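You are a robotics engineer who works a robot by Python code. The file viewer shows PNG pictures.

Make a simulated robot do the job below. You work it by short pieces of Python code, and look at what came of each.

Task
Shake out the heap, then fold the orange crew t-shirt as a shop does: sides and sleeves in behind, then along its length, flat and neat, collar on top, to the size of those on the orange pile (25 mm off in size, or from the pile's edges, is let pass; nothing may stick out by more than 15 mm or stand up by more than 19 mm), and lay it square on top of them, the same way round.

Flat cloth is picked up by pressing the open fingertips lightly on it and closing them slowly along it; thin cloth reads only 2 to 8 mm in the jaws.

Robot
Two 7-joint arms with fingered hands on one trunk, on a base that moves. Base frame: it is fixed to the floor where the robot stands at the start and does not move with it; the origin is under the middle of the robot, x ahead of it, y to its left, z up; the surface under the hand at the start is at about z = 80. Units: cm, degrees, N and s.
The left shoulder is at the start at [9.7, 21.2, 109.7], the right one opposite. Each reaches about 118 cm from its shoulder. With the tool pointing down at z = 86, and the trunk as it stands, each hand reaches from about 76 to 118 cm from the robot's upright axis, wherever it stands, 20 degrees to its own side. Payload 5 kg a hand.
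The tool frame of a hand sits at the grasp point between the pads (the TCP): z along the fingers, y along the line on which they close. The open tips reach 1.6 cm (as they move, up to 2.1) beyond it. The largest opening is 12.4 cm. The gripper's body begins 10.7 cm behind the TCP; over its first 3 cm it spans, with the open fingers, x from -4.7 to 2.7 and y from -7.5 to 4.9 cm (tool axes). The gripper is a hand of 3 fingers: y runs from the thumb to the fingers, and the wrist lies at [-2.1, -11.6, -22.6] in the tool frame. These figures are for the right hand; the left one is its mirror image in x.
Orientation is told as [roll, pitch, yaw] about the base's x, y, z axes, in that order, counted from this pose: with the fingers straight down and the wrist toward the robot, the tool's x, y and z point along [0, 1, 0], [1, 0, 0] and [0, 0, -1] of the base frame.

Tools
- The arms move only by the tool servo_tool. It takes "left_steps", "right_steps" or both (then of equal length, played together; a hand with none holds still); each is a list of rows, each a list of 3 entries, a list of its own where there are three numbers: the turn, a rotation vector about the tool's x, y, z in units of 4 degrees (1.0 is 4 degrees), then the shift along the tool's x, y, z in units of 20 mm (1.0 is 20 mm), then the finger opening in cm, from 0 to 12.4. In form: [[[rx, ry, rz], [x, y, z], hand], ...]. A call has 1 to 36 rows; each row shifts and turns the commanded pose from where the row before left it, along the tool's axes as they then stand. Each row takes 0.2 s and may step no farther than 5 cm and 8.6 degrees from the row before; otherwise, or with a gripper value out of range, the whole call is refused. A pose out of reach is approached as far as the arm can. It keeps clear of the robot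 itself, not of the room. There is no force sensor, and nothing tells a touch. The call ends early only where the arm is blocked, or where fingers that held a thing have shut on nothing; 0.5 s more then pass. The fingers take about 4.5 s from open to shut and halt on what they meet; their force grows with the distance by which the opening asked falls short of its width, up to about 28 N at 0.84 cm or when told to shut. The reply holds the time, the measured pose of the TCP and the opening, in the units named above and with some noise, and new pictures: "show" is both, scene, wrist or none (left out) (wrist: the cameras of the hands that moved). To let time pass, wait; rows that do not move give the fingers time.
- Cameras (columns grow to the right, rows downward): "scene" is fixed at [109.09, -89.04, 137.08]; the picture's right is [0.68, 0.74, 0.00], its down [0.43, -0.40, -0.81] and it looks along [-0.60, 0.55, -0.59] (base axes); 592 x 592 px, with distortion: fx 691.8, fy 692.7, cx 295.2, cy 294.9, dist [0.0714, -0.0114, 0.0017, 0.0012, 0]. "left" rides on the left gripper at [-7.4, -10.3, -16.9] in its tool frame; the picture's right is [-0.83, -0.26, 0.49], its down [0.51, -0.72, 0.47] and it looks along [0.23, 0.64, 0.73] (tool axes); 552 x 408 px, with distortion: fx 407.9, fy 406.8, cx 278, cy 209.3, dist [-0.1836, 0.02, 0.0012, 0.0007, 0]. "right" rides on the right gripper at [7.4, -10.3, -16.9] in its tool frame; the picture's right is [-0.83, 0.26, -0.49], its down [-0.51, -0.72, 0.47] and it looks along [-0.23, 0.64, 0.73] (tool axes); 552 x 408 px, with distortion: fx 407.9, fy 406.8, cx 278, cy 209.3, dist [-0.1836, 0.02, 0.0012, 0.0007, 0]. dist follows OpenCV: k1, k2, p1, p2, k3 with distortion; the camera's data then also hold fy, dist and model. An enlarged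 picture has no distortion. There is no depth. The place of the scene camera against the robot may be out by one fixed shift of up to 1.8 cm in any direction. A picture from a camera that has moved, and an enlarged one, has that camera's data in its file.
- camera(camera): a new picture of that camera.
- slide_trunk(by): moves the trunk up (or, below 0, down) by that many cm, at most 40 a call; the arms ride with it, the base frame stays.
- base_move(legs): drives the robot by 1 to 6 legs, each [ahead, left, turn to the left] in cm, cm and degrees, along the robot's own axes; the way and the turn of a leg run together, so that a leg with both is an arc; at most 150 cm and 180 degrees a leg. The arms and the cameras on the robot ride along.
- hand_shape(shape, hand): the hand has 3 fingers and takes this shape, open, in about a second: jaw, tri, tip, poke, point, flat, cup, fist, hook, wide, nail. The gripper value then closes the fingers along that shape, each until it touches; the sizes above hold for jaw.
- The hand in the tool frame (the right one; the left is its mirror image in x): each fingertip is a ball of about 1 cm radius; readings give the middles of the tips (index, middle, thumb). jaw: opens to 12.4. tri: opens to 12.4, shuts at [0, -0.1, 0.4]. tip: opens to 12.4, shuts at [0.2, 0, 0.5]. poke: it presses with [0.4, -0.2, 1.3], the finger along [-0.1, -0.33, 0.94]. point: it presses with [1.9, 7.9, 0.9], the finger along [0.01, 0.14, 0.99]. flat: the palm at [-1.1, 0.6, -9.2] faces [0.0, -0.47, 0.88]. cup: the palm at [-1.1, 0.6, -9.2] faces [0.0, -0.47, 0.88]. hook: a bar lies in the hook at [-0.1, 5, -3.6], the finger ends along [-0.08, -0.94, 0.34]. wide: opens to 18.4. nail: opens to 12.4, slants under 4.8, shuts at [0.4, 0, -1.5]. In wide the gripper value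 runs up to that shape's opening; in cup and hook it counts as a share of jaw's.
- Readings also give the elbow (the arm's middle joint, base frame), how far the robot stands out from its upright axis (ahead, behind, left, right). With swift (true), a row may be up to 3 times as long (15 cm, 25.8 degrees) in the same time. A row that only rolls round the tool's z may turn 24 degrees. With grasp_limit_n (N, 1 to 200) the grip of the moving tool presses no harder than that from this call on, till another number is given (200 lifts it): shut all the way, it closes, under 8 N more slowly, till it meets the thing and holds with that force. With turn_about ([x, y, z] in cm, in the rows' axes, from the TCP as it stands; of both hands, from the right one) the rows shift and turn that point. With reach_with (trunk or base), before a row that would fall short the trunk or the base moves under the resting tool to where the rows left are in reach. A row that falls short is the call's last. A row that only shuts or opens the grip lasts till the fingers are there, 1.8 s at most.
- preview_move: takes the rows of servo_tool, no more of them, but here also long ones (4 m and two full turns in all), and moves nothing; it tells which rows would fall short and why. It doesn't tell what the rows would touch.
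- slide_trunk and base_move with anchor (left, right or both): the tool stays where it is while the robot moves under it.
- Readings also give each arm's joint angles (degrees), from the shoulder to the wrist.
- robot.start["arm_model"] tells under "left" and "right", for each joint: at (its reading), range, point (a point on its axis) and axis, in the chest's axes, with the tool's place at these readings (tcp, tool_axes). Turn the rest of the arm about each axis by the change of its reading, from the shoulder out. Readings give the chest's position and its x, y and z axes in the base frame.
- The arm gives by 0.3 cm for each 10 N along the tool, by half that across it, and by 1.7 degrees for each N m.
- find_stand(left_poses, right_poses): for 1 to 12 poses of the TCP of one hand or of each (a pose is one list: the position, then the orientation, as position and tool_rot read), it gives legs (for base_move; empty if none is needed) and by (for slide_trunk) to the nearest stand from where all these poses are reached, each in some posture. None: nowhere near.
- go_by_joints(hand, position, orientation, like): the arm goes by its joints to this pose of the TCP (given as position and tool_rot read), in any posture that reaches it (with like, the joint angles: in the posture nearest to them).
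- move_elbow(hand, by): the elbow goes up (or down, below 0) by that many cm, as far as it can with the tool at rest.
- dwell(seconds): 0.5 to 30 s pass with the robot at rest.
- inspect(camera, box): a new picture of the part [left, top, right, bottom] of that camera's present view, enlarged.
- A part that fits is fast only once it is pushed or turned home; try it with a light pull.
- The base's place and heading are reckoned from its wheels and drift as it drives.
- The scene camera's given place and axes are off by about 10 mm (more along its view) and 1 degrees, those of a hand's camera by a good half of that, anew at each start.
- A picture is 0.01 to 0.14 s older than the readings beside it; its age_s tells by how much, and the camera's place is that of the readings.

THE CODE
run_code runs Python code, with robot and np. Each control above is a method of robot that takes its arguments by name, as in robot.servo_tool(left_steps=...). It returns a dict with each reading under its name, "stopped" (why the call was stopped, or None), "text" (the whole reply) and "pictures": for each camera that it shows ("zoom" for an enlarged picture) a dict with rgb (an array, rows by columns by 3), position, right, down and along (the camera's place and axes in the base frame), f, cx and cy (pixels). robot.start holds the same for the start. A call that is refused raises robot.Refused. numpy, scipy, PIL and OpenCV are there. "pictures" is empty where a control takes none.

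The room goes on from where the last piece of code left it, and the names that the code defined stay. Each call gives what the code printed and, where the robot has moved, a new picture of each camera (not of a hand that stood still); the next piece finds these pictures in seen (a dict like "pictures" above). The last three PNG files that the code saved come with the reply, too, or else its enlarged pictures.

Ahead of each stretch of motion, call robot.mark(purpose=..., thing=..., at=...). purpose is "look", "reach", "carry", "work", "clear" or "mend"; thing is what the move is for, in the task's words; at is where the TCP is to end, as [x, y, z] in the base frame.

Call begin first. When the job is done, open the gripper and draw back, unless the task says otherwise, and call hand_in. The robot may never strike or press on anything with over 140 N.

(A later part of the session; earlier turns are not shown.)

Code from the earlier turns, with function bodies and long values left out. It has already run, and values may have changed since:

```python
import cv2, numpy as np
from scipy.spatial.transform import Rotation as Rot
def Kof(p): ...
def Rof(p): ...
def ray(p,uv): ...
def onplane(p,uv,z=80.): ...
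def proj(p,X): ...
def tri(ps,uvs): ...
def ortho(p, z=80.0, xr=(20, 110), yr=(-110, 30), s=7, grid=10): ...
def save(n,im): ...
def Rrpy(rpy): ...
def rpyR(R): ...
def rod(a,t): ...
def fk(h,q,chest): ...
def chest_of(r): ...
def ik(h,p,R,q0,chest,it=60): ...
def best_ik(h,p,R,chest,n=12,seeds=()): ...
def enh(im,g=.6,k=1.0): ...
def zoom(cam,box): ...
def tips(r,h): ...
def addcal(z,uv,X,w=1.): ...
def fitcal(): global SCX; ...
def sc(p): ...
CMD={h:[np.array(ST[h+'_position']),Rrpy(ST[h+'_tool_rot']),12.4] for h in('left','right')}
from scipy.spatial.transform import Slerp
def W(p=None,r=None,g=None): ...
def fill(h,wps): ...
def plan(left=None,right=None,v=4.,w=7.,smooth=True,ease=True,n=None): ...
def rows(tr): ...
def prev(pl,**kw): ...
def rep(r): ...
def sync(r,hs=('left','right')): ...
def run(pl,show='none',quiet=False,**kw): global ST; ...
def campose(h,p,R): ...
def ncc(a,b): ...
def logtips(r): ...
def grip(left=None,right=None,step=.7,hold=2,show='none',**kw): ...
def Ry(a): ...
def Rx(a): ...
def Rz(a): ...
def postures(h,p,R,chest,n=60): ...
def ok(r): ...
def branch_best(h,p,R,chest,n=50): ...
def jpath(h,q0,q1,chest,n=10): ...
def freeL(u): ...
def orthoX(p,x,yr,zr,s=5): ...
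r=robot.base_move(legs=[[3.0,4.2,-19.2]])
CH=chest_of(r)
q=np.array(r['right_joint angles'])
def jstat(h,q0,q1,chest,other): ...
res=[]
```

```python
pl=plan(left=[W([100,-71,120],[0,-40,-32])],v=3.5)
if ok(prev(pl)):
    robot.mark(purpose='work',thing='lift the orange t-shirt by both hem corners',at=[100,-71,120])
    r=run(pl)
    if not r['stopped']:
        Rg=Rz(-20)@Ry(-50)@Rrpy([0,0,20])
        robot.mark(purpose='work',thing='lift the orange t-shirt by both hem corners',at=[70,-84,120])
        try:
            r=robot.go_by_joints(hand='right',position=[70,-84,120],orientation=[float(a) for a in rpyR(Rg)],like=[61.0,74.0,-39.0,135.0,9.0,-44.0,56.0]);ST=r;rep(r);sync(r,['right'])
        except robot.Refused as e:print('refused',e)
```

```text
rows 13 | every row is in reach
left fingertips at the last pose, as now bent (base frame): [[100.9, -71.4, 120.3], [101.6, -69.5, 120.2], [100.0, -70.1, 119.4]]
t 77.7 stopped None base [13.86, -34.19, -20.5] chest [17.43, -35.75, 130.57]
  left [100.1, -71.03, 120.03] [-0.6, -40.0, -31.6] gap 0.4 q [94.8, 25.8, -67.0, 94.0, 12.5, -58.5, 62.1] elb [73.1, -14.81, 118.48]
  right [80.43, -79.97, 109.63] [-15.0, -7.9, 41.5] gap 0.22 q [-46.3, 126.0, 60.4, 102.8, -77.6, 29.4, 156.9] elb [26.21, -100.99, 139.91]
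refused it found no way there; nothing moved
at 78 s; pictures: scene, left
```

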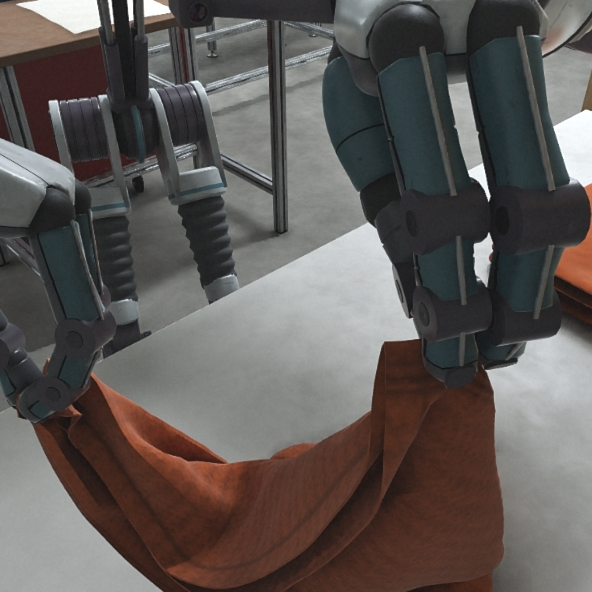

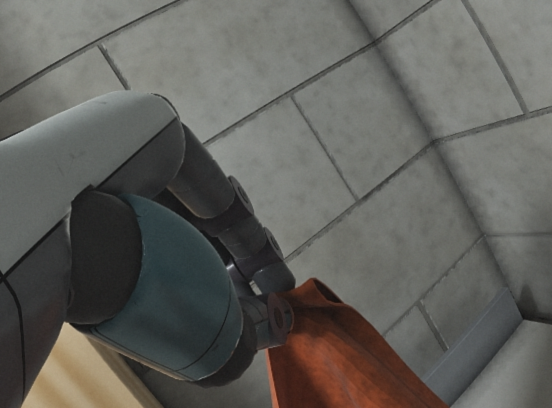

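```python
CH=chest_of(ST)
def sim(pl,h,chest=None,q0=None,every=2,pr=True):
    q=np.array(ST[h+'_joint angles'] if q0 is None else q0,float);out=[]
    for i,(p,R,g) in enumerate(pl[h]):
        q,e,pts=ik(h,p,R,q,chest or CH);out.append((q,e,pts))
        if pr and (i%every==0 or i==len(pl[h])-1):print(i,p.round(),q.round(),'e',round(e,1),'elb',pts[3].round())
    return out
for p,R in(([65,-84,125],Rz(-20)@Ry(-35)@Rrpy([0,0,35])),([66,-86,122],Rz(-20)@Ry(-45)@Rrpy([0,0,20]))):
    pl=plan(right=[W(p,R)],v=3);prev(pl);o=sim(pl,'right')
    for s0 in([61,74,-25,130,60,-45,10],[50,70,-15,130,60,-45,10]):
        qq,e,pts=ik('right',np.array(p,float),R,s0,CH);print(qq.round(),jstat('right',o[-1][0],qq,CH,CMD['left'][0]))
```

```text
rows 8 | every row is in reach
right fingertips at the last pose, as now bent (base frame): [[66.3, -83.1, 124.9], [66.1, -85.3, 125.6], [64.6, -84.3, 124.5]]
0 [ 80. -80. 110.] [-46. 126.  60. 103. -78.  29. 157.] e 0.0 elb [  26. -101.  140.]
2 [ 77. -81. 113.] [-28. 126.  40. 111. -83.  17. 170.] e 0.0 elb [  22. -100.  147.]
4 [ 73. -82. 117.] [ -4. 144.   6. 120. -65. -12. 170.] e 0.0 elb [ 21. -89. 164.]
6 [ 68. -83. 122.] [  6. 145.  -2. 127. -49. -19. 158.] e 0.0 elb [ 15. -87. 167.]
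8 [ 65. -84. 125.] [ 14. 145.  -8. 132. -42. -23. 153.] e 0.0 elb [ 10. -85. 168.]
[ 64.  75. -24. 132.  60. -52.  14.] {'dev': np.float64(16.1), 'len': 38, 'miny': np.float64(-100.0), 'minz': np.float64(125.0), 'elby': np.float64(-103.0), 'wry': np.float64(-91.0), 'far': np.float64(50.0)}
[ 59.  71. -16. 132.  60. -56.  11.] {'dev': np.float64(14.2), 'len': 38, 'miny': np.float64(-99.0), 'minz': np.float64(125.0), 'elby': np.float64(-103.0), 'wry': np.float64(-90.0), 'far': np.float64(49.0)}
rows 8 | every row is in reach
right fingertips at the last pose, as now bent (base frame): [[67.4, -85.4, 122.3], [66.7, -87.6, 122.7], [65.7, -86.2, 121.4]]
0 [ 80. -80. 110.] [-46. 126.  60. 103. -78.  29. 157.] e 0.0 elb [  26. -101.  140.]
2 [ 77. -81. 112.] [-64. 115.  86. 111. -97.  35. 170.] e 7.9 elb [  19. -104.  132.]
4 [ 73. -83. 116.] [-64. 105.  87. 116. -95.  26. 170.] e 5.7 elb [   9. -104.  131.]
6 [ 69. -85. 119.] [-64.  95.  94. 120. -94.  18. 170.] e 8.8 elb [   3. -103.  130.]
8 [ 66. -86. 122.] [-64.  88.  87. 124. -91.  10. 170.] e 11.1 elb [  -3. -102.  130.]
[ 45.  75. -16. 136.  27. -46.  43.] {'dev': np.float64(10.3), 'len': 25, 'miny': np.float64(-93.0), 'minz': np.float64(122.0), 'elby': np.float64(-102.0), 'wry': np.float64(-97.0), 'far': np.float64(44.0)}
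[ 40.  67.  -7. 136.  32. -50.  32.] {'dev': np.float64(11.5), 'len': 33, 'miny': np.float64(-97.0), 'minz': np.float64(122.0), 'elby': np.float64(-102.0), 'wry': np.float64(-97.0), 'far': np.float64(48.0)}
at 78 s; pictures: scene
```

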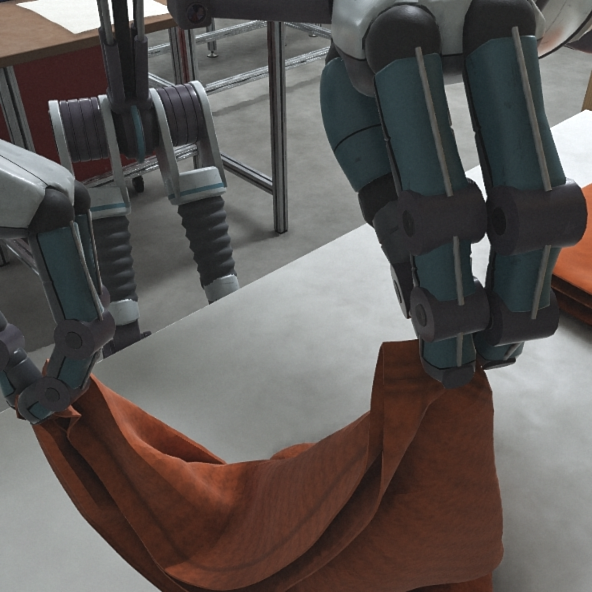

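```python
from scipy.optimize import minimize
q0=np.array(ST['right_joint angles']);Lp=CMD['left'][0]
pe=np.array([64,-83,134.]);Re=Rz(-20)@Ry(-35)@Rrpy([0,0,40])
qe,e,pts=ik('right',pe,Re,[62,61,-13,126,70,-69,-6],CH);print(qe.round(),e,pts[3].round())
print('direct',jstat('right',q0,qe,CH,Lp))
def cost(qm):
    c=0
    for a,b_ in((q0,qm),(qm,qe)):
        Pp=[];Rr=[]
        for s in np.linspace(0,1,7):
            p,R,_,_=fk('right',a*(1-s)+b_*s,CH);Pp.append(p);Rr.append(R)
        c+=np.linalg.norm(np.diff(Pp,axis=0),axis=1).sum()+15*sum(Rot.from_matrix(Rr[i+1]@Rr[i].T).magnitude() for i in range(6))
    return c+max(0,qm[3]-130)*3
s=minimize(cost,np.array([12,115,10,124,20,-10,70.]),method='Powell',options=dict(maxfev=1500));qm=s.x
pm,Rm,_,_=fk('right',qm,CH);print(qm.round(),pm.round(1),rpyR(Rm).round());print(jstat('right',q0,qm,CH,Lp));print(jstat('right',qm,qe,CH,Lp))
```

```text
[ 71.  61. -11. 129.  69. -74.   2.] 0.023840201572575253 [  17. -102.  117.]
direct {'dev': np.float64(25.4), 'len': 85, 'miny': np.float64(-109.0), 'minz': np.float64(110.0), 'elby': np.float64(-103.0), 'wry': np.float64(-100.0), 'far': np.float64(58.0)}
[ 32. 102. -11. 129.  84.   5.  -6.] [ 63.7 -84.5 128.5] [-30. -46.  41.]
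{'dev': np.float64(3.1), 'len': 29, 'miny': np.float64(-85.0), 'minz': np.float64(110.0), 'elby': np.float64(-101.0), 'wry': np.float64(-94.0), 'far': np.float64(40.0)}
{'dev': np.float64(0.8), 'len': 6, 'miny': np.float64(-85.0), 'minz': np.float64(128.0), 'elby': np.float64(-103.0), 'wry': np.float64(-92.0), 'far': np.float64(40.0)}
at 78 s; pictures: none, as the robot has not moved
```

```python
def goj(h,p,R,q):
    global ST
    try:
        r=robot.go_by_joints(hand=h,position=[float(a) for a in p],orientation=[float(a) for a in rpyR(R)],like=[float(a) for a in q]);ST=r;rep(r);sync(r,[h]);return r
    except robot.Refused as e:print('refused',e)
robot.mark(purpose='work',thing='lift the orange t-shirt by both hem corners',at=[64,-83,134])
r=goj('right',pm,Rm,qm)
if r and not r['stopped']:r=goj('right',pe,Re,qe)
```

```text
t 84.0 stopped None base [13.86, -34.19, -20.5] chest [17.48, -35.8, 130.48]
  left [100.07, -71.06, 119.99] [0.0, -40.0, -32.1] gap 0.4 q [94.9, 25.8, -67.0, 94.1, 12.5, -58.7, 61.7] elb [73.19, -14.8, 118.41]
  right [63.69, -84.53, 128.44] [-30.5, -45.8, 41.1] gap 0.18 q [33.8, 101.1, -12.0, 129.2, 81.3, 3.9, -3.4] elb [-3.0, -100.99, 138.78]
t 85.8 stopped None base [13.86, -34.2, -20.5] chest [17.49, -35.85, 130.45]
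  left [100.05, -71.14, 120.04] [0.0, -40.0, -32.1] gap 0.4 q [95.0, 25.8, -67.0, 94.1, 12.5, -58.7, 61.7] elb [73.2, -14.9, 118.4]
  right [63.97, -83.06, 134.01] [-24.2, -26.0, 25.6] gap 0.18 q [19.4, 114.1, 16.8, 129.0, 77.9, -24.6, 20.2] elb [0.7, -98.29, 150.1]
at 86 s; pictures: scene, right
```

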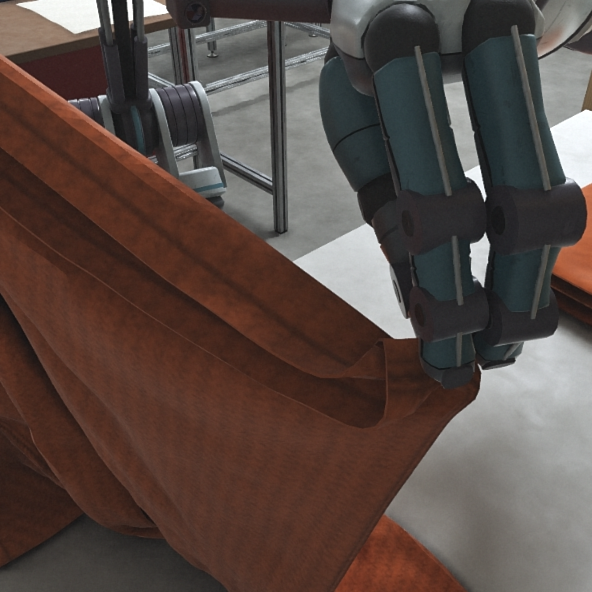

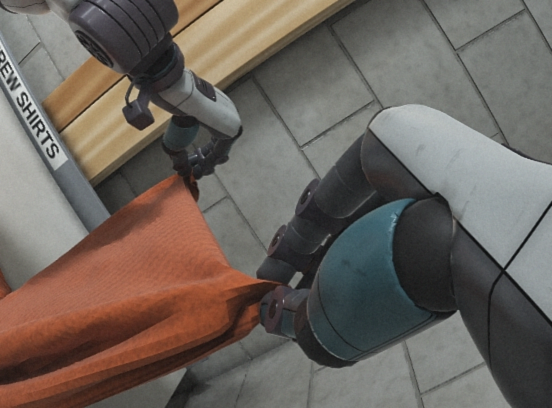

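```python
CH=chest_of(ST)
def nullpath(h,p,R,q,chest,zend=112,n=200):
    q,e,pts=ik(h,p,R,q,chest);out=[q.copy()];prevn=None
    for k in range(n):
        pp,RR,pts,axs=fk(h,q,chest);J=np.r_[np.cross(axs,pp-pts).T,30*axs.T];nv=np.linalg.svd(J)[2][-1]
        dz=np.cross(axs[:3],pts[3]-pts[:3])[:,2]@nv[:3]
        if prevn is None:nv*=-np.sign(dz)
        else:nv*=np.sign(nv@prevn)
        prevn=nv;q,e,pts=ik(h,p,R,q+3*nv,chest);out.append(q.copy())
        if pts[3,2]<zend or e>.5:break
    return np.array(out),pts[3]
q=np.array(ST['right_joint angles'])
for d in np.arange(0,-7,-.5):
    p=CMD['right'][0]+np.array([0,d,0]);o,el=nullpath('right',p,CMD['right'][1],q,CH)
    i=np.argmin(abs(o[:,1]-90));print(d,len(o),o[i].round(),o[-1].round(),el.round())
```

```text
0.0 201 [-45.  99.  92. 129.  76. -47.  11.] [-64. 100. 113. 129.  75. -51.  10.] [   6. -104.  132.]
-0.5 201 [-44.  99.  91. 129.  77. -47.  10.] [-64. 100. 112. 129.  76. -50.   9.] [   6. -104.  132.]
-1.0 201 [-40.  99.  86. 128.  77. -46.  10.] [-74. 100. 123. 128.  76. -52.   8.] [   6. -104.  131.]
-1.5 201 [-44.  98.  90. 128.  78. -46.   9.] [-76. 100. 125. 128.  76. -52.   7.] [   6. -104.  130.]
-2.0 201 [-45.  98.  92. 127.  78. -46.   8.] [-72.  99. 121. 127.  77. -51.   6.] [   6. -104.  131.]
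-2.5 201 [-45.  98.  91. 127.  79. -46.   7.] [-72.  99. 121. 127.  78. -50.   5.] [   6. -104.  131.]
-3.0 201 [-45.  98.  91. 126.  79. -46.   6.] [-72.  99. 120. 126.  78. -50.   5.] [   5. -104.  131.]
-3.5 201 [-44.  97.  91. 126.  80. -46.   5.] [-78.  99. 127. 126.  79. -51.   3.] [   6. -104.  130.]
-4.0 201 [-44.  97.  90. 125.  81. -45.   4.] [-78.  99. 127. 125.  79. -51.   3.] [   5. -104.  130.]
-4.5 201 [-46.  97.  92. 125.  81. -45.   3.] [-68.  98. 116. 125.  80. -48.   2.] [   5. -104.  131.]
-5.0 201 [-45.  97.  91. 124.  82. -45.   2.] [-66.  97. 113. 124.  81. -48.   1.] [   4. -104.  132.]
-5.5 201 [-45.  97.  91. 124.  83. -45.   1.] [-66.  97. 113. 124.  82. -48.   0.] [   4. -104.  132.]
-6.0 201 [-45.  96.  91. 123.  83. -45.  -0.] [-76.  98. 124. 123.  82. -49.  -1.] [   4. -104.  130.]
-6.5 201 [-45.  96.  90. 123.  84. -45.  -1.] [-68.  97. 115. 123.  83. -47.  -2.] [   4. -104.  131.]
at 86 s; pictures: none, as the robot has not moved
```

```python
sl=Slerp([0,1],Rot.from_matrix([Re,Rm]))
for s in (.3,.4,.5,.55,.6,.65,.7,.8):
    p=pe*(1-s)+pm*s;R=sl(s).as_matrix();o,el=nullpath('right',p,R,q,CH,n=120)
    i=np.argmin(abs(o[:,1]-90));print(s,p.round(1),len(o),o[0].round(),o[i].round(),o[-1].round(),el.round())
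```

```text
0.3 [ 63.9 -83.5 132.3] 121 [ 20. 106.  14. 130.  72. -20.  18.] [-49.  95.  91. 130.  75. -36.   8.] [-72.  95. 115. 130.  75. -38.   7.] [   3. -103.  131.]
0.4 [ 63.9 -83.6 131.8] 121 [ 21. 104.  12. 130.  71. -19.  17.] [-51.  94.  91. 130.  75. -32.   7.] [-87.  95. 128. 130.  75. -35.   6.] [   2. -103.  130.]
0.5 [ 63.8 -83.8 131.2] 121 [ 23. 101.  10. 131.  71. -17.  15.] [-46.  92.  84. 130.  75. -28.   6.] [-68.  93. 107. 131.  75. -29.   5.] [   1. -103.  131.]
0.55 [ 63.8 -83.8 131. ] 121 [ 24. 100.   9. 131.  71. -16.  13.] [-54.  92.  91. 130.  75. -26.   4.] [-87.  92. 125. 131.  75. -28.   4.] [   0. -103.  130.]
0.6 [ 63.8 -83.9 130.7] 121 [ 25.  99.   7. 131.  71. -15.  12.] [-55.  91.  92. 130.  75. -24.   3.] [-72.  92. 109. 131.  75. -25.   3.] [  -0. -103.  131.]
0.65 [ 63.8 -84.  130.4] 121 [ 27.  98.   5. 130.  72. -14.  10.] [-56.  91.  91. 130.  76. -22.   2.] [-76.  91. 112. 130.  76. -23.   2.] [  -1. -103.  130.]
0.7 [ 63.8 -84.1 130.1] 121 [ 28.  96.   3. 130.  73. -14.   8.] [-50.  90.  84. 130.  77. -20.   1.] [-100.   91.  134.  130.   76.  -21.    1.] [  -1. -103.  130.]
0.8 [ 63.8 -84.2 129.6] 121 [ 35.  95.  -5. 130.  76. -11.   2.] [124.  90. -92. 130.  79. -16.  -3.] [ 198.   91. -164.  130.   79.  -18.   -3.] [  -2. -102.  129.]
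at 86 s; pictures: none, as the robot has not moved
```

```python
s=.73;p=pe*(1-s)+pm*s;R=sl(s).as_matrix()
pl=plan(left=[W([100,-75,130],[0,-48,-33])],right=[W(p,R)],v=3,w=5)
if ok(prev(pl)):
    robot.mark(purpose='work',thing='lift the orange t-shirt by both hem corners',at=[100,-75,130])
    r=run(pl)
    o,el=nullpath('right',p,R,np.array(r['right_joint angles']),chest_of(r),n=60);print(o[::6].round())
```

```text
rows 5 | every row is in reach
left fingertips at the last pose, as now bent (base frame): [[100.8, -75.4, 130.4], [101.4, -73.4, 130.2], [100.1, -74.1, 129.3]]
right fingertips at the last pose, as now bent (base frame): [[64.8, -82.9, 130.2], [65.0, -85.1, 130.8], [63.6, -84.4, 129.5]]
t 89.1 stopped None base [13.86, -34.19, -20.5] chest [17.45, -35.76, 130.62]
  left [100.19, -74.5, 129.87] [-0.2, -48.1, -32.8] gap 0.4 q [99.5, 22.2, -65.5, 91.5, 8.9, -57.2, 62.6] elb [73.8, -18.09, 122.0]
  right [63.82, -84.11, 129.9] [-28.0, -40.9, 36.3] gap 0.18 q [30.4, 94.5, 0.4, 130.2, 74.1, -13.7, 4.6] elb [-2.0, -102.0, 134.2]
[[ 30.  95.   1. 130.  74. -14.   5.]
 [ 22.  91.  11. 130.  77. -18.   0.]
 [  9.  90.  24. 130.  77. -18.   0.]
 [ -3.  90.  37. 130.  77. -19.  -0.]
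 [-16.  90.  50. 130.  77. -19.  -0.]
 [-29.  90.  62. 130.  77. -19.  -0.]
 [-42.  90.  75. 130.  77. -19.  -0.]
 [-54.  90.  88. 130.  77. -19.  -0.]
 [-67.  90. 101. 130.  77. -19.  -0.]
 [-80.  90. 113. 130.  77. -19.  -0.]
 [-92.  90. 126. 130.  77. -19.  -0.]]
at 89 s; pictures: scene, right, left
```

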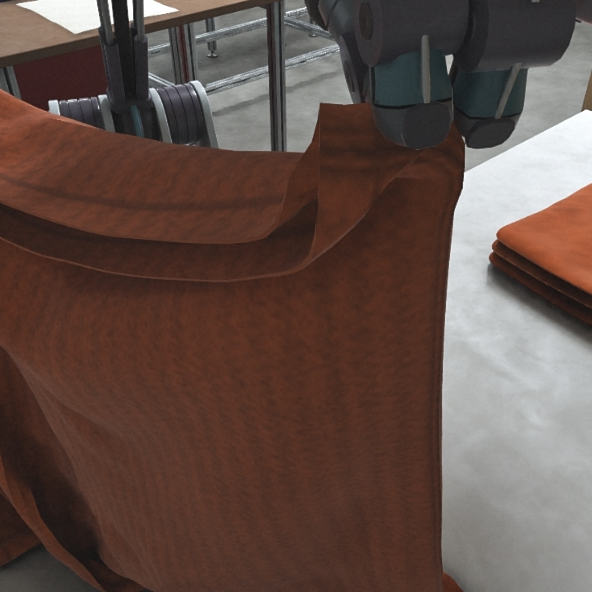

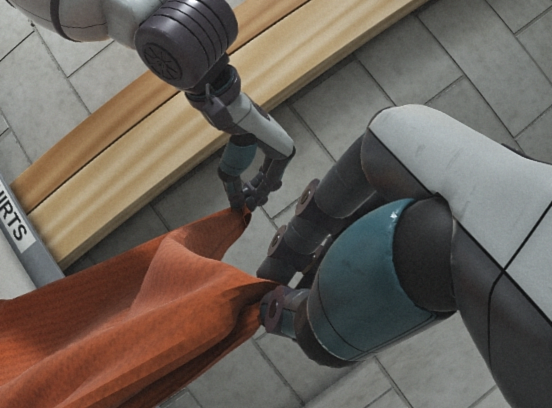

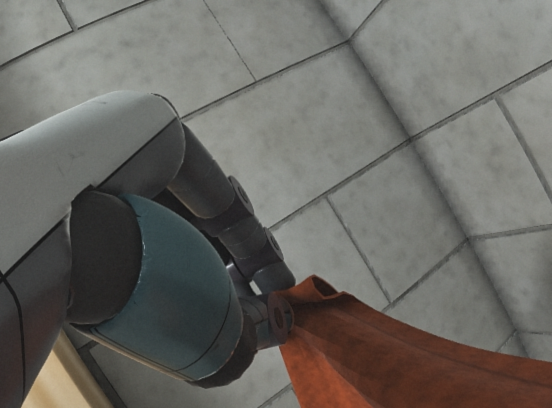

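```python
r=robot.move_elbow(hand='right',by=-20);ST=r;rep(r);print(r['text'][-300:])
```

```text
t 91.1 stopped None base [13.86, -34.19, -20.5] chest [17.56, -35.82, 130.33]
  left [100.21, -74.5, 129.83] [-0.1, -48.0, -32.7] gap 0.4 q [100.0, 22.2, -65.4, 91.6, 9.1, -57.4, 62.4] elb [74.0, -18.1, 121.8]
  right [63.82, -84.11, 129.92] [-28.0, -40.9, 36.3] gap 0.18 q [28.3, 91.0, 5.3, 130.3, 76.8, -17.6, 0.8] elb [-1.52, -102.32, 131.19]
ch, approached as far as the arm can: row 1
trunk travel left (down, up): [-48.7, 7.7]
robot x, y, heading: [13.86, -34.19, -20.5]
stands out: [98.0, 26.0, 45.0, 77.0]
chest position: [17.56, -35.82, 130.33]
chest axes: [[0.8712, -0.3233, -0.3694], [0.348, 0.9375, 0.0001], [0.3463, -0.1286, 0.9293]]
at 91 s; pictures: scene
```

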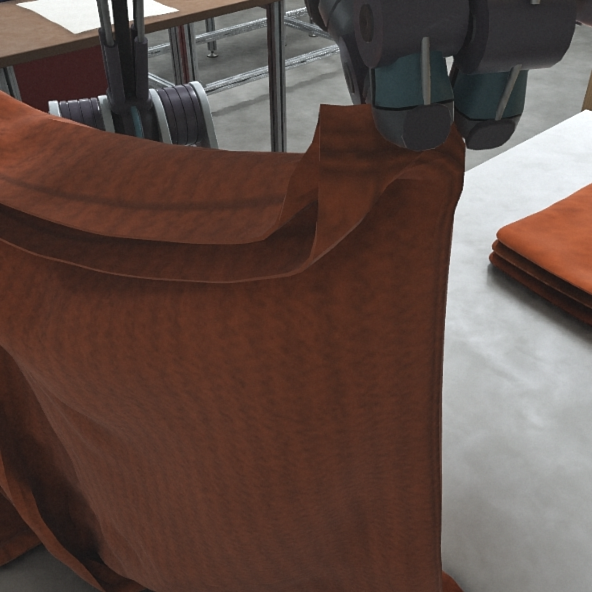

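```python
CH=chest_of(ST);q=np.array(ST['right_joint angles']);p0,Rr0,_=CMD['right']
for dp,dr in(([0,0,-4],[0,0,0]),([0,3,-4],[0,0,0]),([0,4,0],[0,0,0]),([0,0,0],[0,-10,0]),([0,0,0],[10,0,0]),([0,0,0],[-10,0,0]),([0,0,0],[0,0,10]),([0,0,0],[0,0,-10]),([4,0,0],[0,0,0])):
    pl=plan(right=[W(p0+dp,Rot.from_rotvec(dr,degrees=True).as_matrix()@Rr0)],n=5);o=sim(pl,'right',pr=False);print(dp,dr,o[-1][0].round(),o[-1][2][3].round())
```

```text
[0, 0, -4] [0, 0, 0] [ 25.  83.   7. 131.  74. -22.  -3.] [  -1. -102.  125.]
[0, 3, -4] [0, 0, 0] [ 16.  93.  12. 134.  51. -15.  25.] [  -1. -102.  132.]
[0, 4, 0] [0, 0, 0] [ 15.  96.  17. 134.  56. -16.  25.] [  -1. -102.  135.]
[0, 0, 0] [0, -10, 0] [ 24.  76.  13. 132.  70. -20.  -6.] [  -1. -101.  119.]
[0, 0, 0] [10, 0, 0] [ 28.  84.   8. 129.  83. -21.   0.] [  -1. -102.  126.]
[0, 0, 0] [-10, 0, 0] [ 25.  96.   8. 132.  69. -17.   3.] [  -2. -102.  135.]
[0, 0, 0] [0, 0, 10] [ 18.  93.  14. 125. 128. -17. -51.] [  -1. -102.  133.]
[0, 0, 0] [0, 0, -10] [ 20.  94.  13. 135.  42. -26.  39.] [  -1. -102.  134.]
[4, 0, 0] [0, 0, 0] [  3. 101.  25. 126.  59.  -9.  22.] [   2. -102.  139.]
at 91 s; pictures: none, as the robot has not moved
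```

```python
pl=plan(right=[W(p0+[0,0,-1],Ry(-12)@Rr0)],w=4)
if ok(prev(pl)):
    r=run(pl)
    if r['right_joint angles'][1]<88:
        r=robot.move_elbow(hand='right',by=-12);ST=r;rep(r)
```

```text
rows 3 | every row is in reach
right fingertips at the last pose, as now bent (base frame): [[64.7, -82.9, 129.4], [64.8, -85.1, 130.1], [63.7, -84.5, 128.4]]
t 93.0 stopped None base [13.86, -34.19, -20.5] chest [17.55, -35.8, 130.31]
  left [100.18, -74.47, 129.89] [-0.2, -48.0, -32.7] gap 0.4 q [100.0, 22.2, -65.4, 91.7, 9.1, -57.4, 62.4] elb [74.0, -18.1, 121.8]
  right [63.76, -84.04, 129.01] [-38.8, -50.1, 44.1] gap 0.18 q [22.0, 73.1, 13.3, 132.4, 68.9, -18.5, -7.7] elb [-0.8, -100.69, 116.5]
t 94.3 stopped None base [13.86, -34.19, -20.5] chest [17.61, -35.81, 130.34]
  left [100.29, -74.5, 129.82] [-0.1, -48.0, -32.7] gap 0.4 q [100.0, 22.2, -65.4, 91.6, 9.1, -57.5, 62.4] elb [74.0, -18.1, 121.8]
  right [63.84, -84.1, 128.93] [-38.7, -50.0, 44.0] gap 0.18 q [31.6, 56.1, 14.0, 132.4, 74.0, -36.3, -20.7] elb [5.29, -96.7, 104.59]
at 94 s; pictures: scene, right
```

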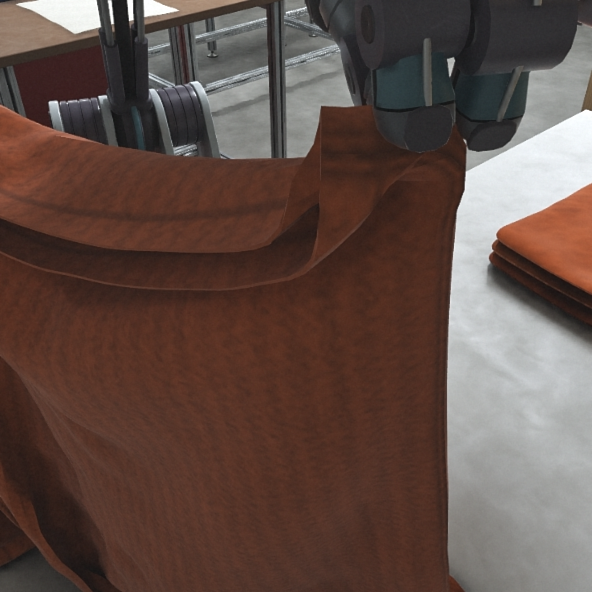

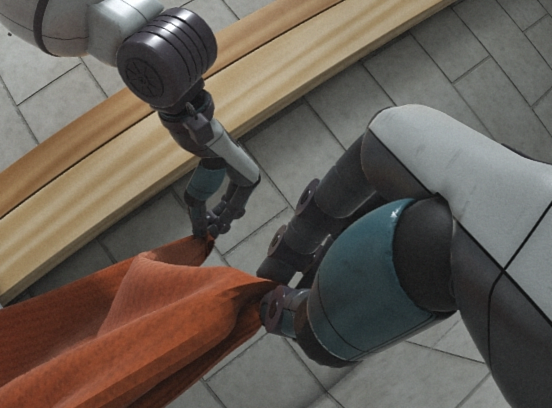

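```python
RR=CMD['right'][1];print(RR.round(2))
pl=plan(left=[W([103,-72,147],[0,-54,-33]),W([105.5,-68,165],[0,-60,-33])],right=[W([64.5,-77,147],Rz(4)@RR),W([65,-69,165],Rz(8)@RR)],v=3.5)
o=sim(pl,'right',chest_of(ST),every=4);o=sim(pl,'left',chest_of(ST),every=4)
if ok(prev(pl)):
    robot.mark(purpose='work',thing='lift the orange t-shirt clear of the table to shake it out',at=[105.5,-68,165])
    r=run(pl,show='both')
```

```text
[[-0.2   0.46  0.86]
 [ 0.89  0.45 -0.04]
 [-0.4   0.76 -0.5 ]]
0 [ 64. -84. 129.] [ 31.  56.  14. 132.  74. -36. -21.] e 0.0 elb [  5. -97. 105.]
4 [ 64. -80. 141.] [ 56.  61.   2. 132.  73. -44.  -6.] e 0.0 elb [  12. -101.  113.]
8 [ 65. -74. 154.] [ 88.  56. -14. 127.  74. -57.   2.] e 0.0 elb [  24. -102.  121.]
12 [ 65. -69. 165.] [108.  46. -22. 118.  75. -66.   5.] e 0.0 elb [  32. -100.  131.]
0 [100. -75. 130.] [100.  22. -65.  91.   9. -58.  62.] e 0.0 elb [ 74. -19. 122.]
4 [102. -73. 141.] [107.  22. -63.  88.  14. -56.  58.] e 0.0 elb [ 75. -18. 127.]
8 [104. -71. 154.] [115.  22. -60.  82.  21. -53.  53.] e 0.0 elb [ 74. -18. 134.]
12 [106. -68. 165.] [122.  21. -59.  74.  27. -49.  47.] e 0.0 elb [ 74. -19. 140.]
rows 12 | every row is in reach
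left fingertips at the last pose, as now bent (base frame): [[106.2, -68.3, 165.6], [106.8, -66.3, 165.2], [105.6, -67.1, 164.3]]
right fingertips at the last pose, as now bent (base frame): [[65.7, -67.7, 165.5], [66.1, -69.9, 166.2], [64.9, -69.3, 164.5]]
t 98.8 stopped None base [13.86, -34.2, -20.5] chest [17.52, -35.83, 130.38]
  left [105.69, -67.35, 164.84] [-0.3, -60.3, -32.7] gap 0.29 q [121.9, 21.7, -58.3, 74.4, 26.4, -48.8, 46.8] elb [73.5, -18.18, 139.59]
  right [64.9, -68.97, 164.94] [-38.7, -50.1, 51.6] gap 0.18 q [107.2, 45.8, -21.2, 118.3, 74.1, -66.7, 5.2] elb [32.6, -99.58, 130.4]
at 99 s; pictures: scene, right, left
```

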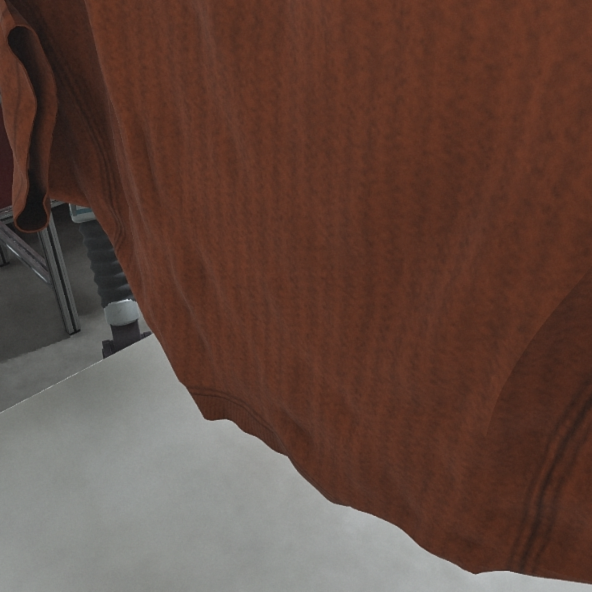

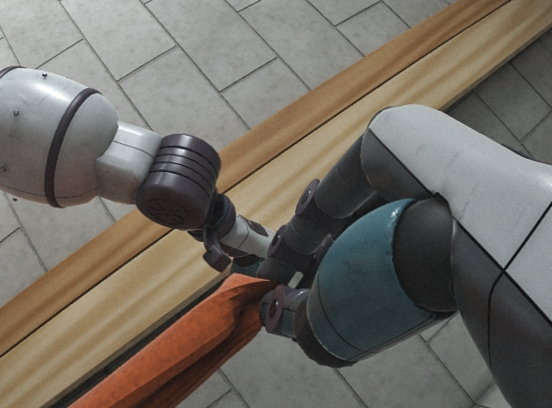

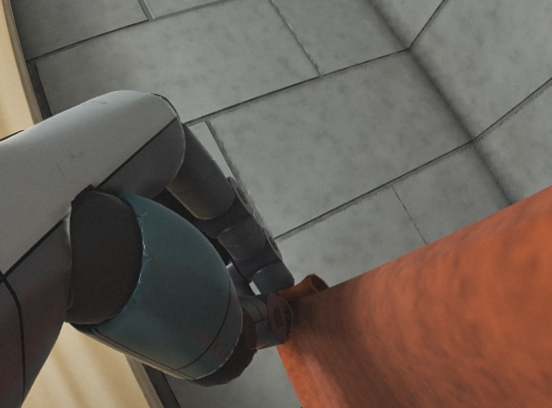

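```python
def shifted(offs,hs=('left','right')):
    return {h:[tuple(CMD[h])]+[(CMD[h][0]+np.array(o,float),CMD[h][1],CMD[h][2]) for o in offs] for h in hs}
up=[0,-4,5];dn=[0,4,-5]
pl=shifted([up,up,dn,dn,up,up,dn,dn,[0,0,0],[0,0,0]])
if ok(prev(pl,swift=True)):
    robot.mark(purpose='work',thing='shake out the orange t-shirt',at=[105.5,-68,165])
    r=run(pl,swift=True,show='scene');save('a.png',r['pictures']['scene']['rgb'])
    r=robot.dwell(seconds=2.0);rep(r)
```

```text
rows 10 | every row is in reach
left fingertips at the last pose, as now bent (base frame): [[106.3, -68.3, 165.6], [106.8, -66.2, 165.1], [105.6, -67.1, 164.3]]
right fingertips at the last pose, as now bent (base frame): [[65.7, -67.7, 165.5], [66.1, -69.9, 166.2], [64.9, -69.3, 164.5]]
t 105.0 stopped None base [13.87, -34.19, -20.5] chest [17.52, -35.83, 130.38]
  left [105.58, -67.67, 164.82] [-0.3, -60.3, -32.7] gap 0.29 q [121.9, 21.3, -58.3, 74.3, 26.2, -48.9, 47.0] elb [73.51, -18.51, 139.59]
  right [64.85, -69.27, 165.04] [-38.9, -49.9, 52.1] gap 0.18 q [107.2, 46.2, -21.1, 117.9, 74.9, -66.3, 4.4] elb [32.3, -99.7, 130.41]
t 107.3 stopped None base [13.86, -34.19, -20.5] chest [17.52, -35.81, 130.37]
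  left [105.57, -67.65, 164.82] [-0.3, -60.3, -32.7] gap 0.29 q [121.9, 21.3, -58.3, 74.3, 26.1, -48.9, 47.0] elb [73.51, -18.51, 139.59]
  right [64.83, -69.25, 165.04] [-38.9, -49.9, 52.1] gap 0.18 q [107.2, 46.2, -21.1, 117.9, 74.9, -66.3, 4.4] elb [32.3, -99.7, 130.41]
at 107 s; pictures: scene, right, left, a.png
```

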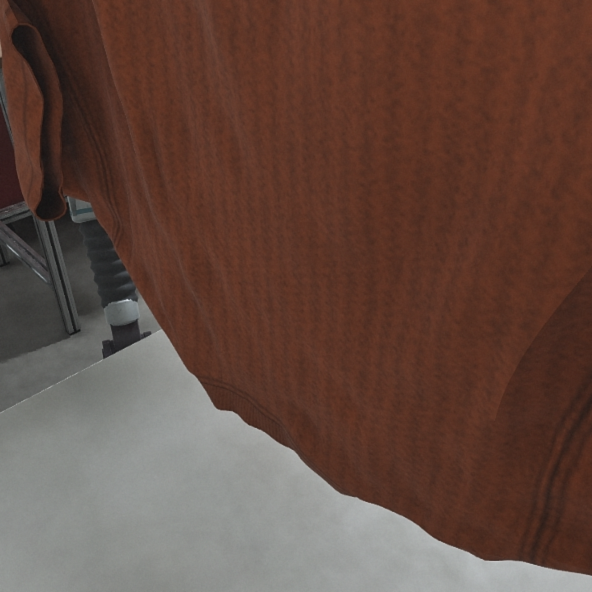

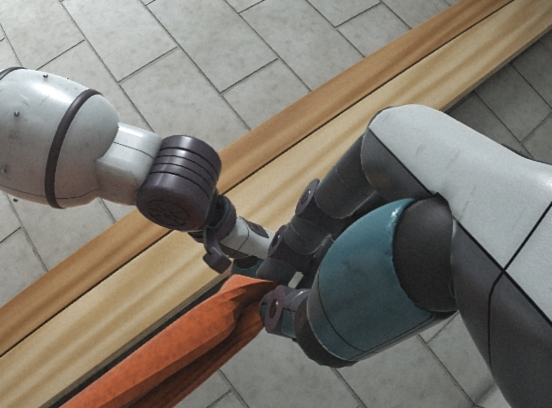

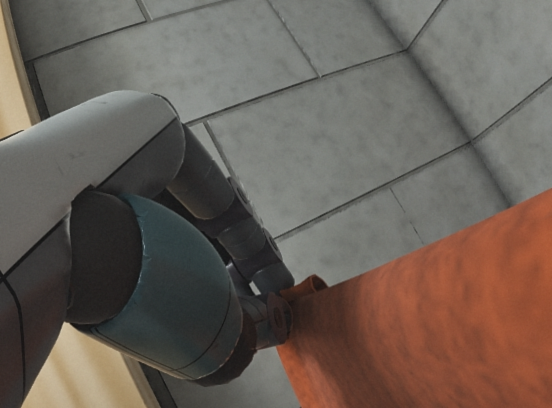

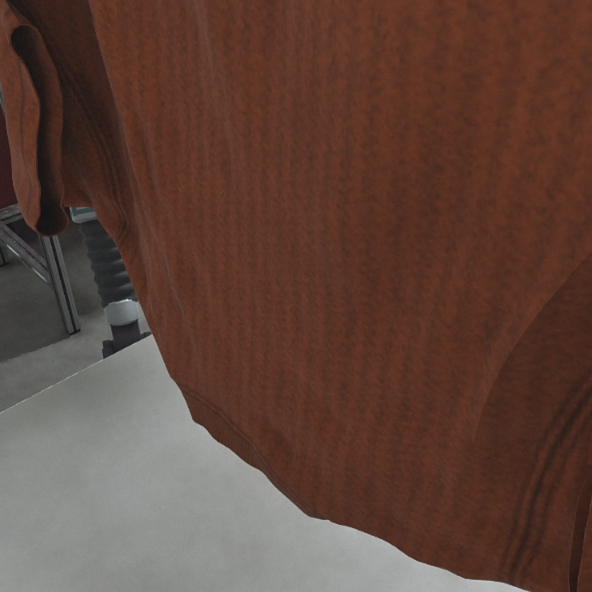

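```python
S=sc(seen['scene'])
def onY(p,uv,y):
    r=ray(p,uv);o=np.array(p['position']);return o+r*((y-o[1])/r[:,1])[:,None]
print(onY(S,[(215,408),(342,494),(118,248),(485,560),(50,218),(22,25)],-68.5).round(1))
def chain(path,L=69.,n=23,mu=.6,drag=.018):
    dt=.002;l=L/n;P=np.array([[path[0][0],path[0][1]-l*i] for i in range(n+1)]);V=np.zeros_like(P)
    T=np.arange(len(path))*.2;path=np.array(path);hp=path[0].copy();log=[]
    for k in range(int((T[-1]+1)/dt)):
        t=k*dt;aim=np.array([np.interp(t,T,path[:,0]),np.interp(t,T,path[:,1])]);hp+=(aim-hp)*dt/.12
        tg=np.gradient(P,axis=0);tg/=np.linalg.norm(tg,axis=1)[:,None];nn=np.c_[-tg[:,1],tg[:,0]];vn=(V*nn).sum(1)
        V+=dt*(np.array([0,-981.])-drag*(vn*abs(vn))[:,None]*nn);Q=P+V*dt;Q[0]=hp
        for it in range(12):
            for s in(0,1):
                a=np.arange(s,n,2);d=Q[a+1]-Q[a];m=np.linalg.norm(d,axis=1)[:,None];c=d*(1-l/m)*.5;Q[a]+=c;Q[a+1]-=c;Q[0]=hp
        pen=np.maximum(0,80.3-Q[:,1]);Q[:,1]+=pen;dx=Q[:,0]-P[:,0];Q[:,0]-=np.sign(dx)*np.minimum(abs(dx),mu*pen)
        V=(Q-P)/dt;P=Q
        if k%100==0:log.append((round(t,1),hp.round().tolist(),P[-1].round().tolist()))
    return log,P
path=[(-68.5,165)]+[(-68.5-20*s,165-12*s) for s in(.2,.45,.7,.9,1)]+[(-88.5+65.5*s,153-69*s) for s in np.linspace(0,1,21)[1:]]
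log,P=chain(path);print(log);print(P[::2].round(1).tolist())
```

```text
[[ 77.9 -68.5  97.2]
 [ 91.7 -68.5  99.8]
 [ 66.3 -68.5 106.6]
 [101.7 -68.5 104.3]
 [ 53.6 -68.5 103.8]
 [ 58.1 -68.5 121.9]]
[(0.0, [-68.0, 165.0], [-68.0, 96.0]), (0.2, [-71.0, 164.0], [-69.0, 95.0]), (0.4, [-75.0, 161.0], [-69.0, 92.0]), (0.6, [-80.0, 158.0], [-72.0, 90.0]), (0.8, [-84.0, 156.0], [-82.0, 87.0]), (1.0, [-87.0, 154.0], [-91.0, 85.0]), (1.2, [-87.0, 151.0], [-97.0, 83.0]), (1.4, [-84.0, 148.0], [-98.0, 81.0]), (1.6, [-81.0, 145.0], [-93.0, 80.0]), (1.8, [-77.0, 141.0], [-87.0, 80.0]), (2.0, [-74.0, 138.0], [-87.0, 80.0]), (2.2, [-71.0, 134.0], [-87.0, 80.0]), (2.4, [-68.0, 131.0], [-87.0, 80.0]), (2.6, [-64.0, 127.0], [-87.0, 80.0]), (2.8, [-61.0, 124.0], [-87.0, 80.0]), (3.0, [-58.0, 121.0], [-87.0, 80.0]), (3.2, [-54.0, 117.0], [-87.0, 80.0]), (3.4, [-51.0, 114.0], [-87.0, 80.0]), (3.6, [-48.0, 110.0], [-87.0, 80.0]), (3.8, [-45.0, 107.0], [-87.0, 80.0]), (4.0, [-41.0, 103.0], [-87.0, 80.0]), (4.2, [-38.0, 100.0], [-87.0, 80.0]), (4.4, [-35.0, 96.0], [-87.0, 80.0]), (4.6, [-31.0, 93.0], [-87.0, 80.0]), (4.8, [-28.0, 89.0], [-87.0, 80.0]), (5.0, [-25.0, 86.0], [-87.0, 80.0]), (5.2, [-23.0, 84.0], [-85.0, 80.0]), (5.4, [-23.0, 84.0], [-85.0, 80.0]), (5.6, [-23.0, 84.0], [-85.0, 80.0]), (5.8, [-23.0, 84.0], [-85.0, 80.0])]
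[[-23.0, 84.0], [-28.6, 81.7], [-34.4, 80.5], [-40.4, 80.3], [-46.4, 80.3], [-52.4, 80.3], [-58.4, 80.3], [-64.4, 80.3], [-70.4, 80.3], [-70.5, 80.3], [-76.5, 80.3], [-82.5, 80.3]]
at 107 s; pictures: none, as the robot has not moved
```

```python
yz=[(-68.5,165)]+[(-68.5-19.5*s,165-12*s) for s in(.2,.45,.7,.9,1)]+[(-88,148),(-87,143.5)]
u=np.linspace(0,1,22)[1:];u=np.r_[u[:-2],u[-2]-.005,.98,1]
yz+=[(-87+64*s,143.5-60*s) for s in u]
log,P=chain(yz,L=68);print(log[3:12],log[-1]);print(P[::2].round(1).tolist())
N=len(yz)-1
def keyrot(keys,N):
    return Slerp([k[0] for k in keys],Rot.from_matrix([k[1] for k in keys]))(np.arange(N+1)).as_matrix()
RRc=CMD['right'][1]
Rr=keyrot([(0,RRc),(5,Rz(-14)@RRc),(7,Rz(-14)@Ry(4)@RRc),(N,Rrpy([0,-8,30]))],N)
Rl=keyrot([(0,CMD['left'][1]),(5,Rrpy([0,-58,-42])),(7,Rrpy([0,-54,-42])),(N,Rrpy([-15,-10,-15]))],N)
dx=np.interp(np.arange(N+1),[0,5,N],[0,-1.2,-1.2]);dy=np.interp(np.arange(N+1),[0,5,N],[1,0,0])
pl={'left':[(np.array([105.5+dx[i],yz[i][0]+.5*dy[i],yz[i][1]]),Rl[i],0) for i in range(N+1)],'right':[(np.array([65+dx[i]-.3*(1-dy[i]),yz[i][0]-.5*dy[i],yz[i][1]]),Rr[i],0) for i in range(N+1)]}
for h in pl:pl[h][0]=tuple(CMD[h])
CH=chest_of(ST);o=sim(pl,'right',every=4);print([a[2][5].round().tolist() for a in o[::4]]);o=sim(pl,'left',every=4);prev(pl,swift=True)
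```

```text
[(0.6, [-79.0, 158.0], [-72.0, 91.0]), (0.8, [-84.0, 156.0], [-82.0, 88.0]), (1.0, [-87.0, 154.0], [-91.0, 86.0]), (1.2, [-88.0, 151.0], [-96.0, 83.0]), (1.4, [-87.0, 146.0], [-97.0, 80.0]), (1.6, [-85.0, 143.0], [-96.0, 80.0]), (1.8, [-83.0, 140.0], [-96.0, 80.0]), (2.0, [-80.0, 137.0], [-96.0, 80.0]), (2.2, [-77.0, 134.0], [-96.0, 80.0])] (6.6, [-23.0, 84.0], [-91.0, 80.0])
[[-23.0, 83.5], [-28.6, 81.5], [-34.4, 80.4], [-40.3, 80.3], [-46.2, 80.3], [-52.1, 80.3], [-58.1, 80.3], [-64.0, 80.3], [-69.9, 80.3], [-75.8, 80.3], [-81.7, 80.3], [-87.6, 80.3]]
0 [ 65. -69. 165.] [107.  46. -21. 118.  75. -66.   5.] e 0.0 elb [  32. -100.  130.]
4 [ 64. -86. 154.] [ 81.  63.  -7. 120.  77. -54.  -5.] e 0.0 elb [  17. -103.  121.]
8 [ 64. -84. 141.] [ 58.  67.   1. 131.  69. -49.   2.] e 0.0 elb [  10. -102.  117.]
12 [ 64. -72. 129.] [ 60.  59. -12. 142.  55. -59.  14.] e 0.5 elb [  15. -101.  112.]
16 [ 64. -60. 118.] [ 60.  41. -26. 142.  45. -74.  14.] e 4.3 elb [ 26. -93. 102.]
20 [ 64. -47. 106.] [ 51.  23. -41. 142.  23. -84.  15.] e 2.8 elb [ 29. -81.  92.]
24 [ 64. -35.  95.] [ 43.  14. -55. 136.   7. -83.  17.] e 0.0 elb [ 26. -71.  86.]
28 [ 64. -24.  85.] [ 39.   6. -63. 121.   4. -78.  19.] e 0.0 elb [ 26. -64.  84.]
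29 [ 64. -23.  84.] [ 39.   5. -63. 119.   5. -79.  19.] e 0.0 elb [ 27. -63.  84.]
[[42.0, -79.0, 168.0], [39.0, -91.0, 158.0], [39.0, -88.0, 147.0], [41.0, -77.0, 139.0], [47.0, -68.0, 132.0], [48.0, -55.0, 122.0], [48.0, -43.0, 113.0], [51.0, -33.0, 105.0]]
0 [106. -68. 165.] [122.  21. -58.  74.  27. -49.  47.] e 0.0 elb [ 73. -19. 140.]
4 [105. -86. 154.] [117.   6. -62.  60.  19. -38.  51.] e 0.0 elb [ 72. -31. 136.]
8 [104. -84. 141.] [108.  12. -63.  70.  18. -41.  53.] e 0.0 elb [ 73. -27. 129.]
12 [104. -72. 129.] [ 99.  26. -62.  87.  21. -48.  56.] e 0.0 elb [ 74. -15. 122.]
16 [104. -60. 118.] [ 91.  38. -62.  97.  24. -48.  59.] e 0.0 elb [ 71.  -4. 117.]
20 [104. -47. 106.] [ 83.  50. -62. 100.  29. -43.  60.] e 0.0 elb [ 67.   5. 115.]
24 [104. -35.  95.] [ 76.  59. -65.  98.  36. -35.  59.] e 0.0 elb [ 62.  12. 115.]
28 [104. -24.  85.] [ 73.  64. -70.  90.  48. -27.  52.] e 0.0 elb [ 59.  16. 116.]
29 [104. -23.  84.] [ 73.  64. -71.  89.  51. -27.  49.] e 0.0 elb [ 59.  16. 116.]
rows 29 | right hand would fall short: row 13, 14, 15, 16, 17, 18, 19, 20, 21, 22, 23, 24, 25, 26, 27, 28, 29 (row 13: joint 4 at its end (1 is at the shoulder); short by 2.0 cm and 1.0 degrees; another posture of the arm reaches the last pose; with reach_with the robot looks for a place from which the rows are in reach)
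left fingertips at the last pose, as now bent (base frame): [[105.5, -23.4, 83.2], [105.3, -21.1, 82.9], [104.0, -22.2, 83.1]]
right fingertips at the last pose, as now bent (base frame): [[64.3, -21.6, 83.3], [65.0, -23.8, 83.4], [63.1, -23.2, 83.3]]
at 110 s; pictures: scene
```

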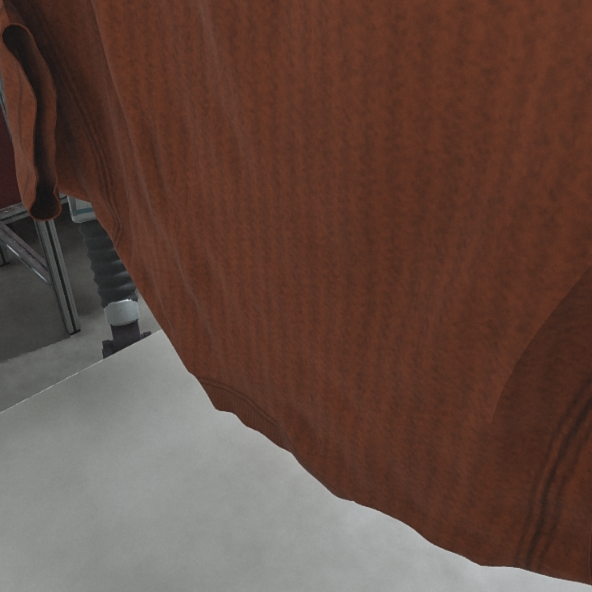

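```python
def mk(keys):
    Rr=keyrot(keys,N);pl['right']=[(p,Rr[i],0) for i,(p,_,_) in enumerate(pl['right'])];pl['right'][0]=tuple(CMD['right'])
mk([(0,RRc),(5,Rz(-8)@Ry(8)@RRc),(7,Rz(-8)@Ry(16)@RRc),(15,Rrpy([-5,-2,42])),(N,Rrpy([-8,0,42]))])
print(max(np.degrees(Rot.from_matrix(pl['right'][i+1][1]@pl['right'][i][1].T).magnitude()) for i in range(N)))
o=sim(pl,'right',every=2);print([a[2][5].round().tolist() for a in o[::3]]);prev(pl,swift=True)
```

```text
5.380013300008868
0 [ 65. -69. 165.] [107.  46. -21. 118.  75. -66.   5.] e 0.0 elb [  32. -100.  130.]
2 [ 64. -78. 160.] [ 97.  54. -16. 118.  80. -64.  -2.] e 0.0 elb [  26. -102.  126.]
4 [ 64. -86. 154.] [ 86.  61. -10. 115.  86. -61. -10.] e 0.0 elb [  19. -103.  123.]
6 [ 64. -88. 148.] [ 78.  65.  -7. 117.  88. -60. -10.] e 0.0 elb [  15. -103.  121.]
8 [ 64. -84. 141.] [ 75.  66. -11. 122.  87. -63.  -7.] e 0.0 elb [  14. -103.  120.]
10 [ 64. -78. 135.] [ 79.  62. -19. 125.  86. -71.  -2.] e 0.0 elb [  17. -103.  120.]
12 [ 64. -72. 129.] [ 83.  57. -27. 128.  85. -78.   2.] e 0.0 elb [  22. -102.  119.]
14 [ 64. -66. 124.] [ 86.  50. -36. 128.  84. -85.   6.] e 0.0 elb [  28. -100.  118.]
16 [ 64. -60. 118.] [ 85.  44. -43. 130.  78. -86.  11.] e 0.0 elb [ 32. -98. 116.]
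18 [ 64. -53. 112.] [ 82.  39. -49. 133.  68. -85.  17.] e 0.0 elb [ 35. -95. 112.]
20 [ 64. -47. 106.] [ 79.  33. -57. 134.  57. -85.  21.] e 0.0 elb [ 38. -91. 109.]
22 [ 64. -41. 101.] [ 75.  27. -64. 133.  46. -85.  25.] e 0.0 elb [ 40. -87. 105.]
24 [ 64. -35.  95.] [ 72.  21. -71. 129.  36. -84.  27.] e 0.0 elb [ 41. -82. 101.]
26 [ 64. -29.  89.] [ 68.  15. -77. 123.  28. -83.  29.] e 0.0 elb [ 42. -77.  98.]
28 [ 64. -24.  85.] [ 66.  10. -81. 117.  22. -81.  30.] e 0.0 elb [ 42. -72.  96.]
29 [ 64. -23.  84.] [ 65.   8. -82. 116.  21. -80.  30.] e 0.0 elb [ 42. -71.  95.]
[[42.0, -79.0, 168.0], [40.0, -90.0, 162.0], [40.0, -94.0, 156.0], [43.0, -88.0, 151.0], [48.0, -80.0, 148.0], [54.0, -71.0, 143.0], [54.0, -62.0, 134.0], [54.0, -52.0, 126.0], [54.0, -43.0, 117.0], [54.0, -34.0, 109.0]]
rows 29 | every row is in reach
left fingertips at the last pose, as now bent (base frame): [[105.5, -23.4, 83.2], [105.3, -21.1, 82.9], [104.0, -22.2, 83.1]]
right fingertips at the last pose, as now bent (base frame): [[64.1, -21.6, 82.9], [65.2, -23.6, 83.5], [63.2, -23.4, 83.4]]
at 111 s; pictures: scene
```

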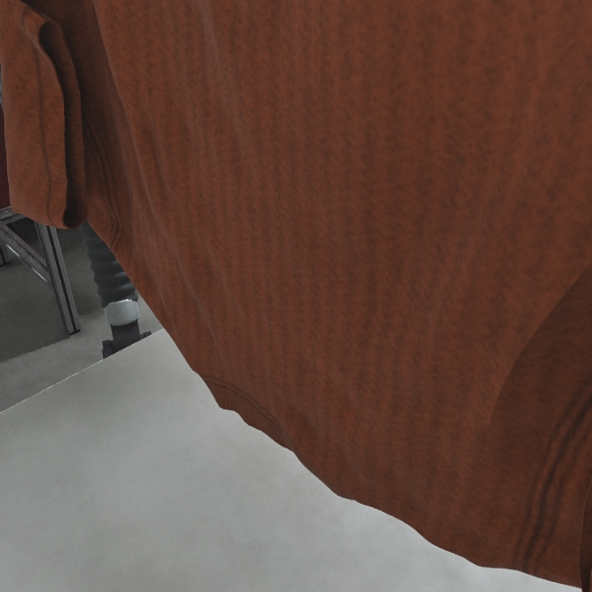

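```python
robot.mark(purpose='work',thing='lay the shaken-out orange t-shirt flat, face down',at=[104.3,-23,83.5])
r=run(pl,swift=True,show='both')
save('a.png',ortho(sc(r['pictures']['scene']),80.5,(40,125),(-105,-5),8))
```

```text
t 118.3 stopped None base [13.86, -34.19, -20.5] chest [17.5, -35.8, 130.37]
  left [104.36, -22.73, 83.34] [-15.0, -10.0, -14.9] gap 0.0 q [74.1, 64.4, -72.5, 88.6, 51.1, -26.7, 49.8] elb [59.4, 15.7, 116.0]
  right [63.6, -22.95, 83.56] [-8.2, 0.1, 42.2] gap 0.18 q [64.4, 8.1, -81.7, 115.6, 20.4, -80.4, 29.2] elb [41.61, -70.79, 94.89]
at 118 s; pictures: scene, right, left, a.png
```

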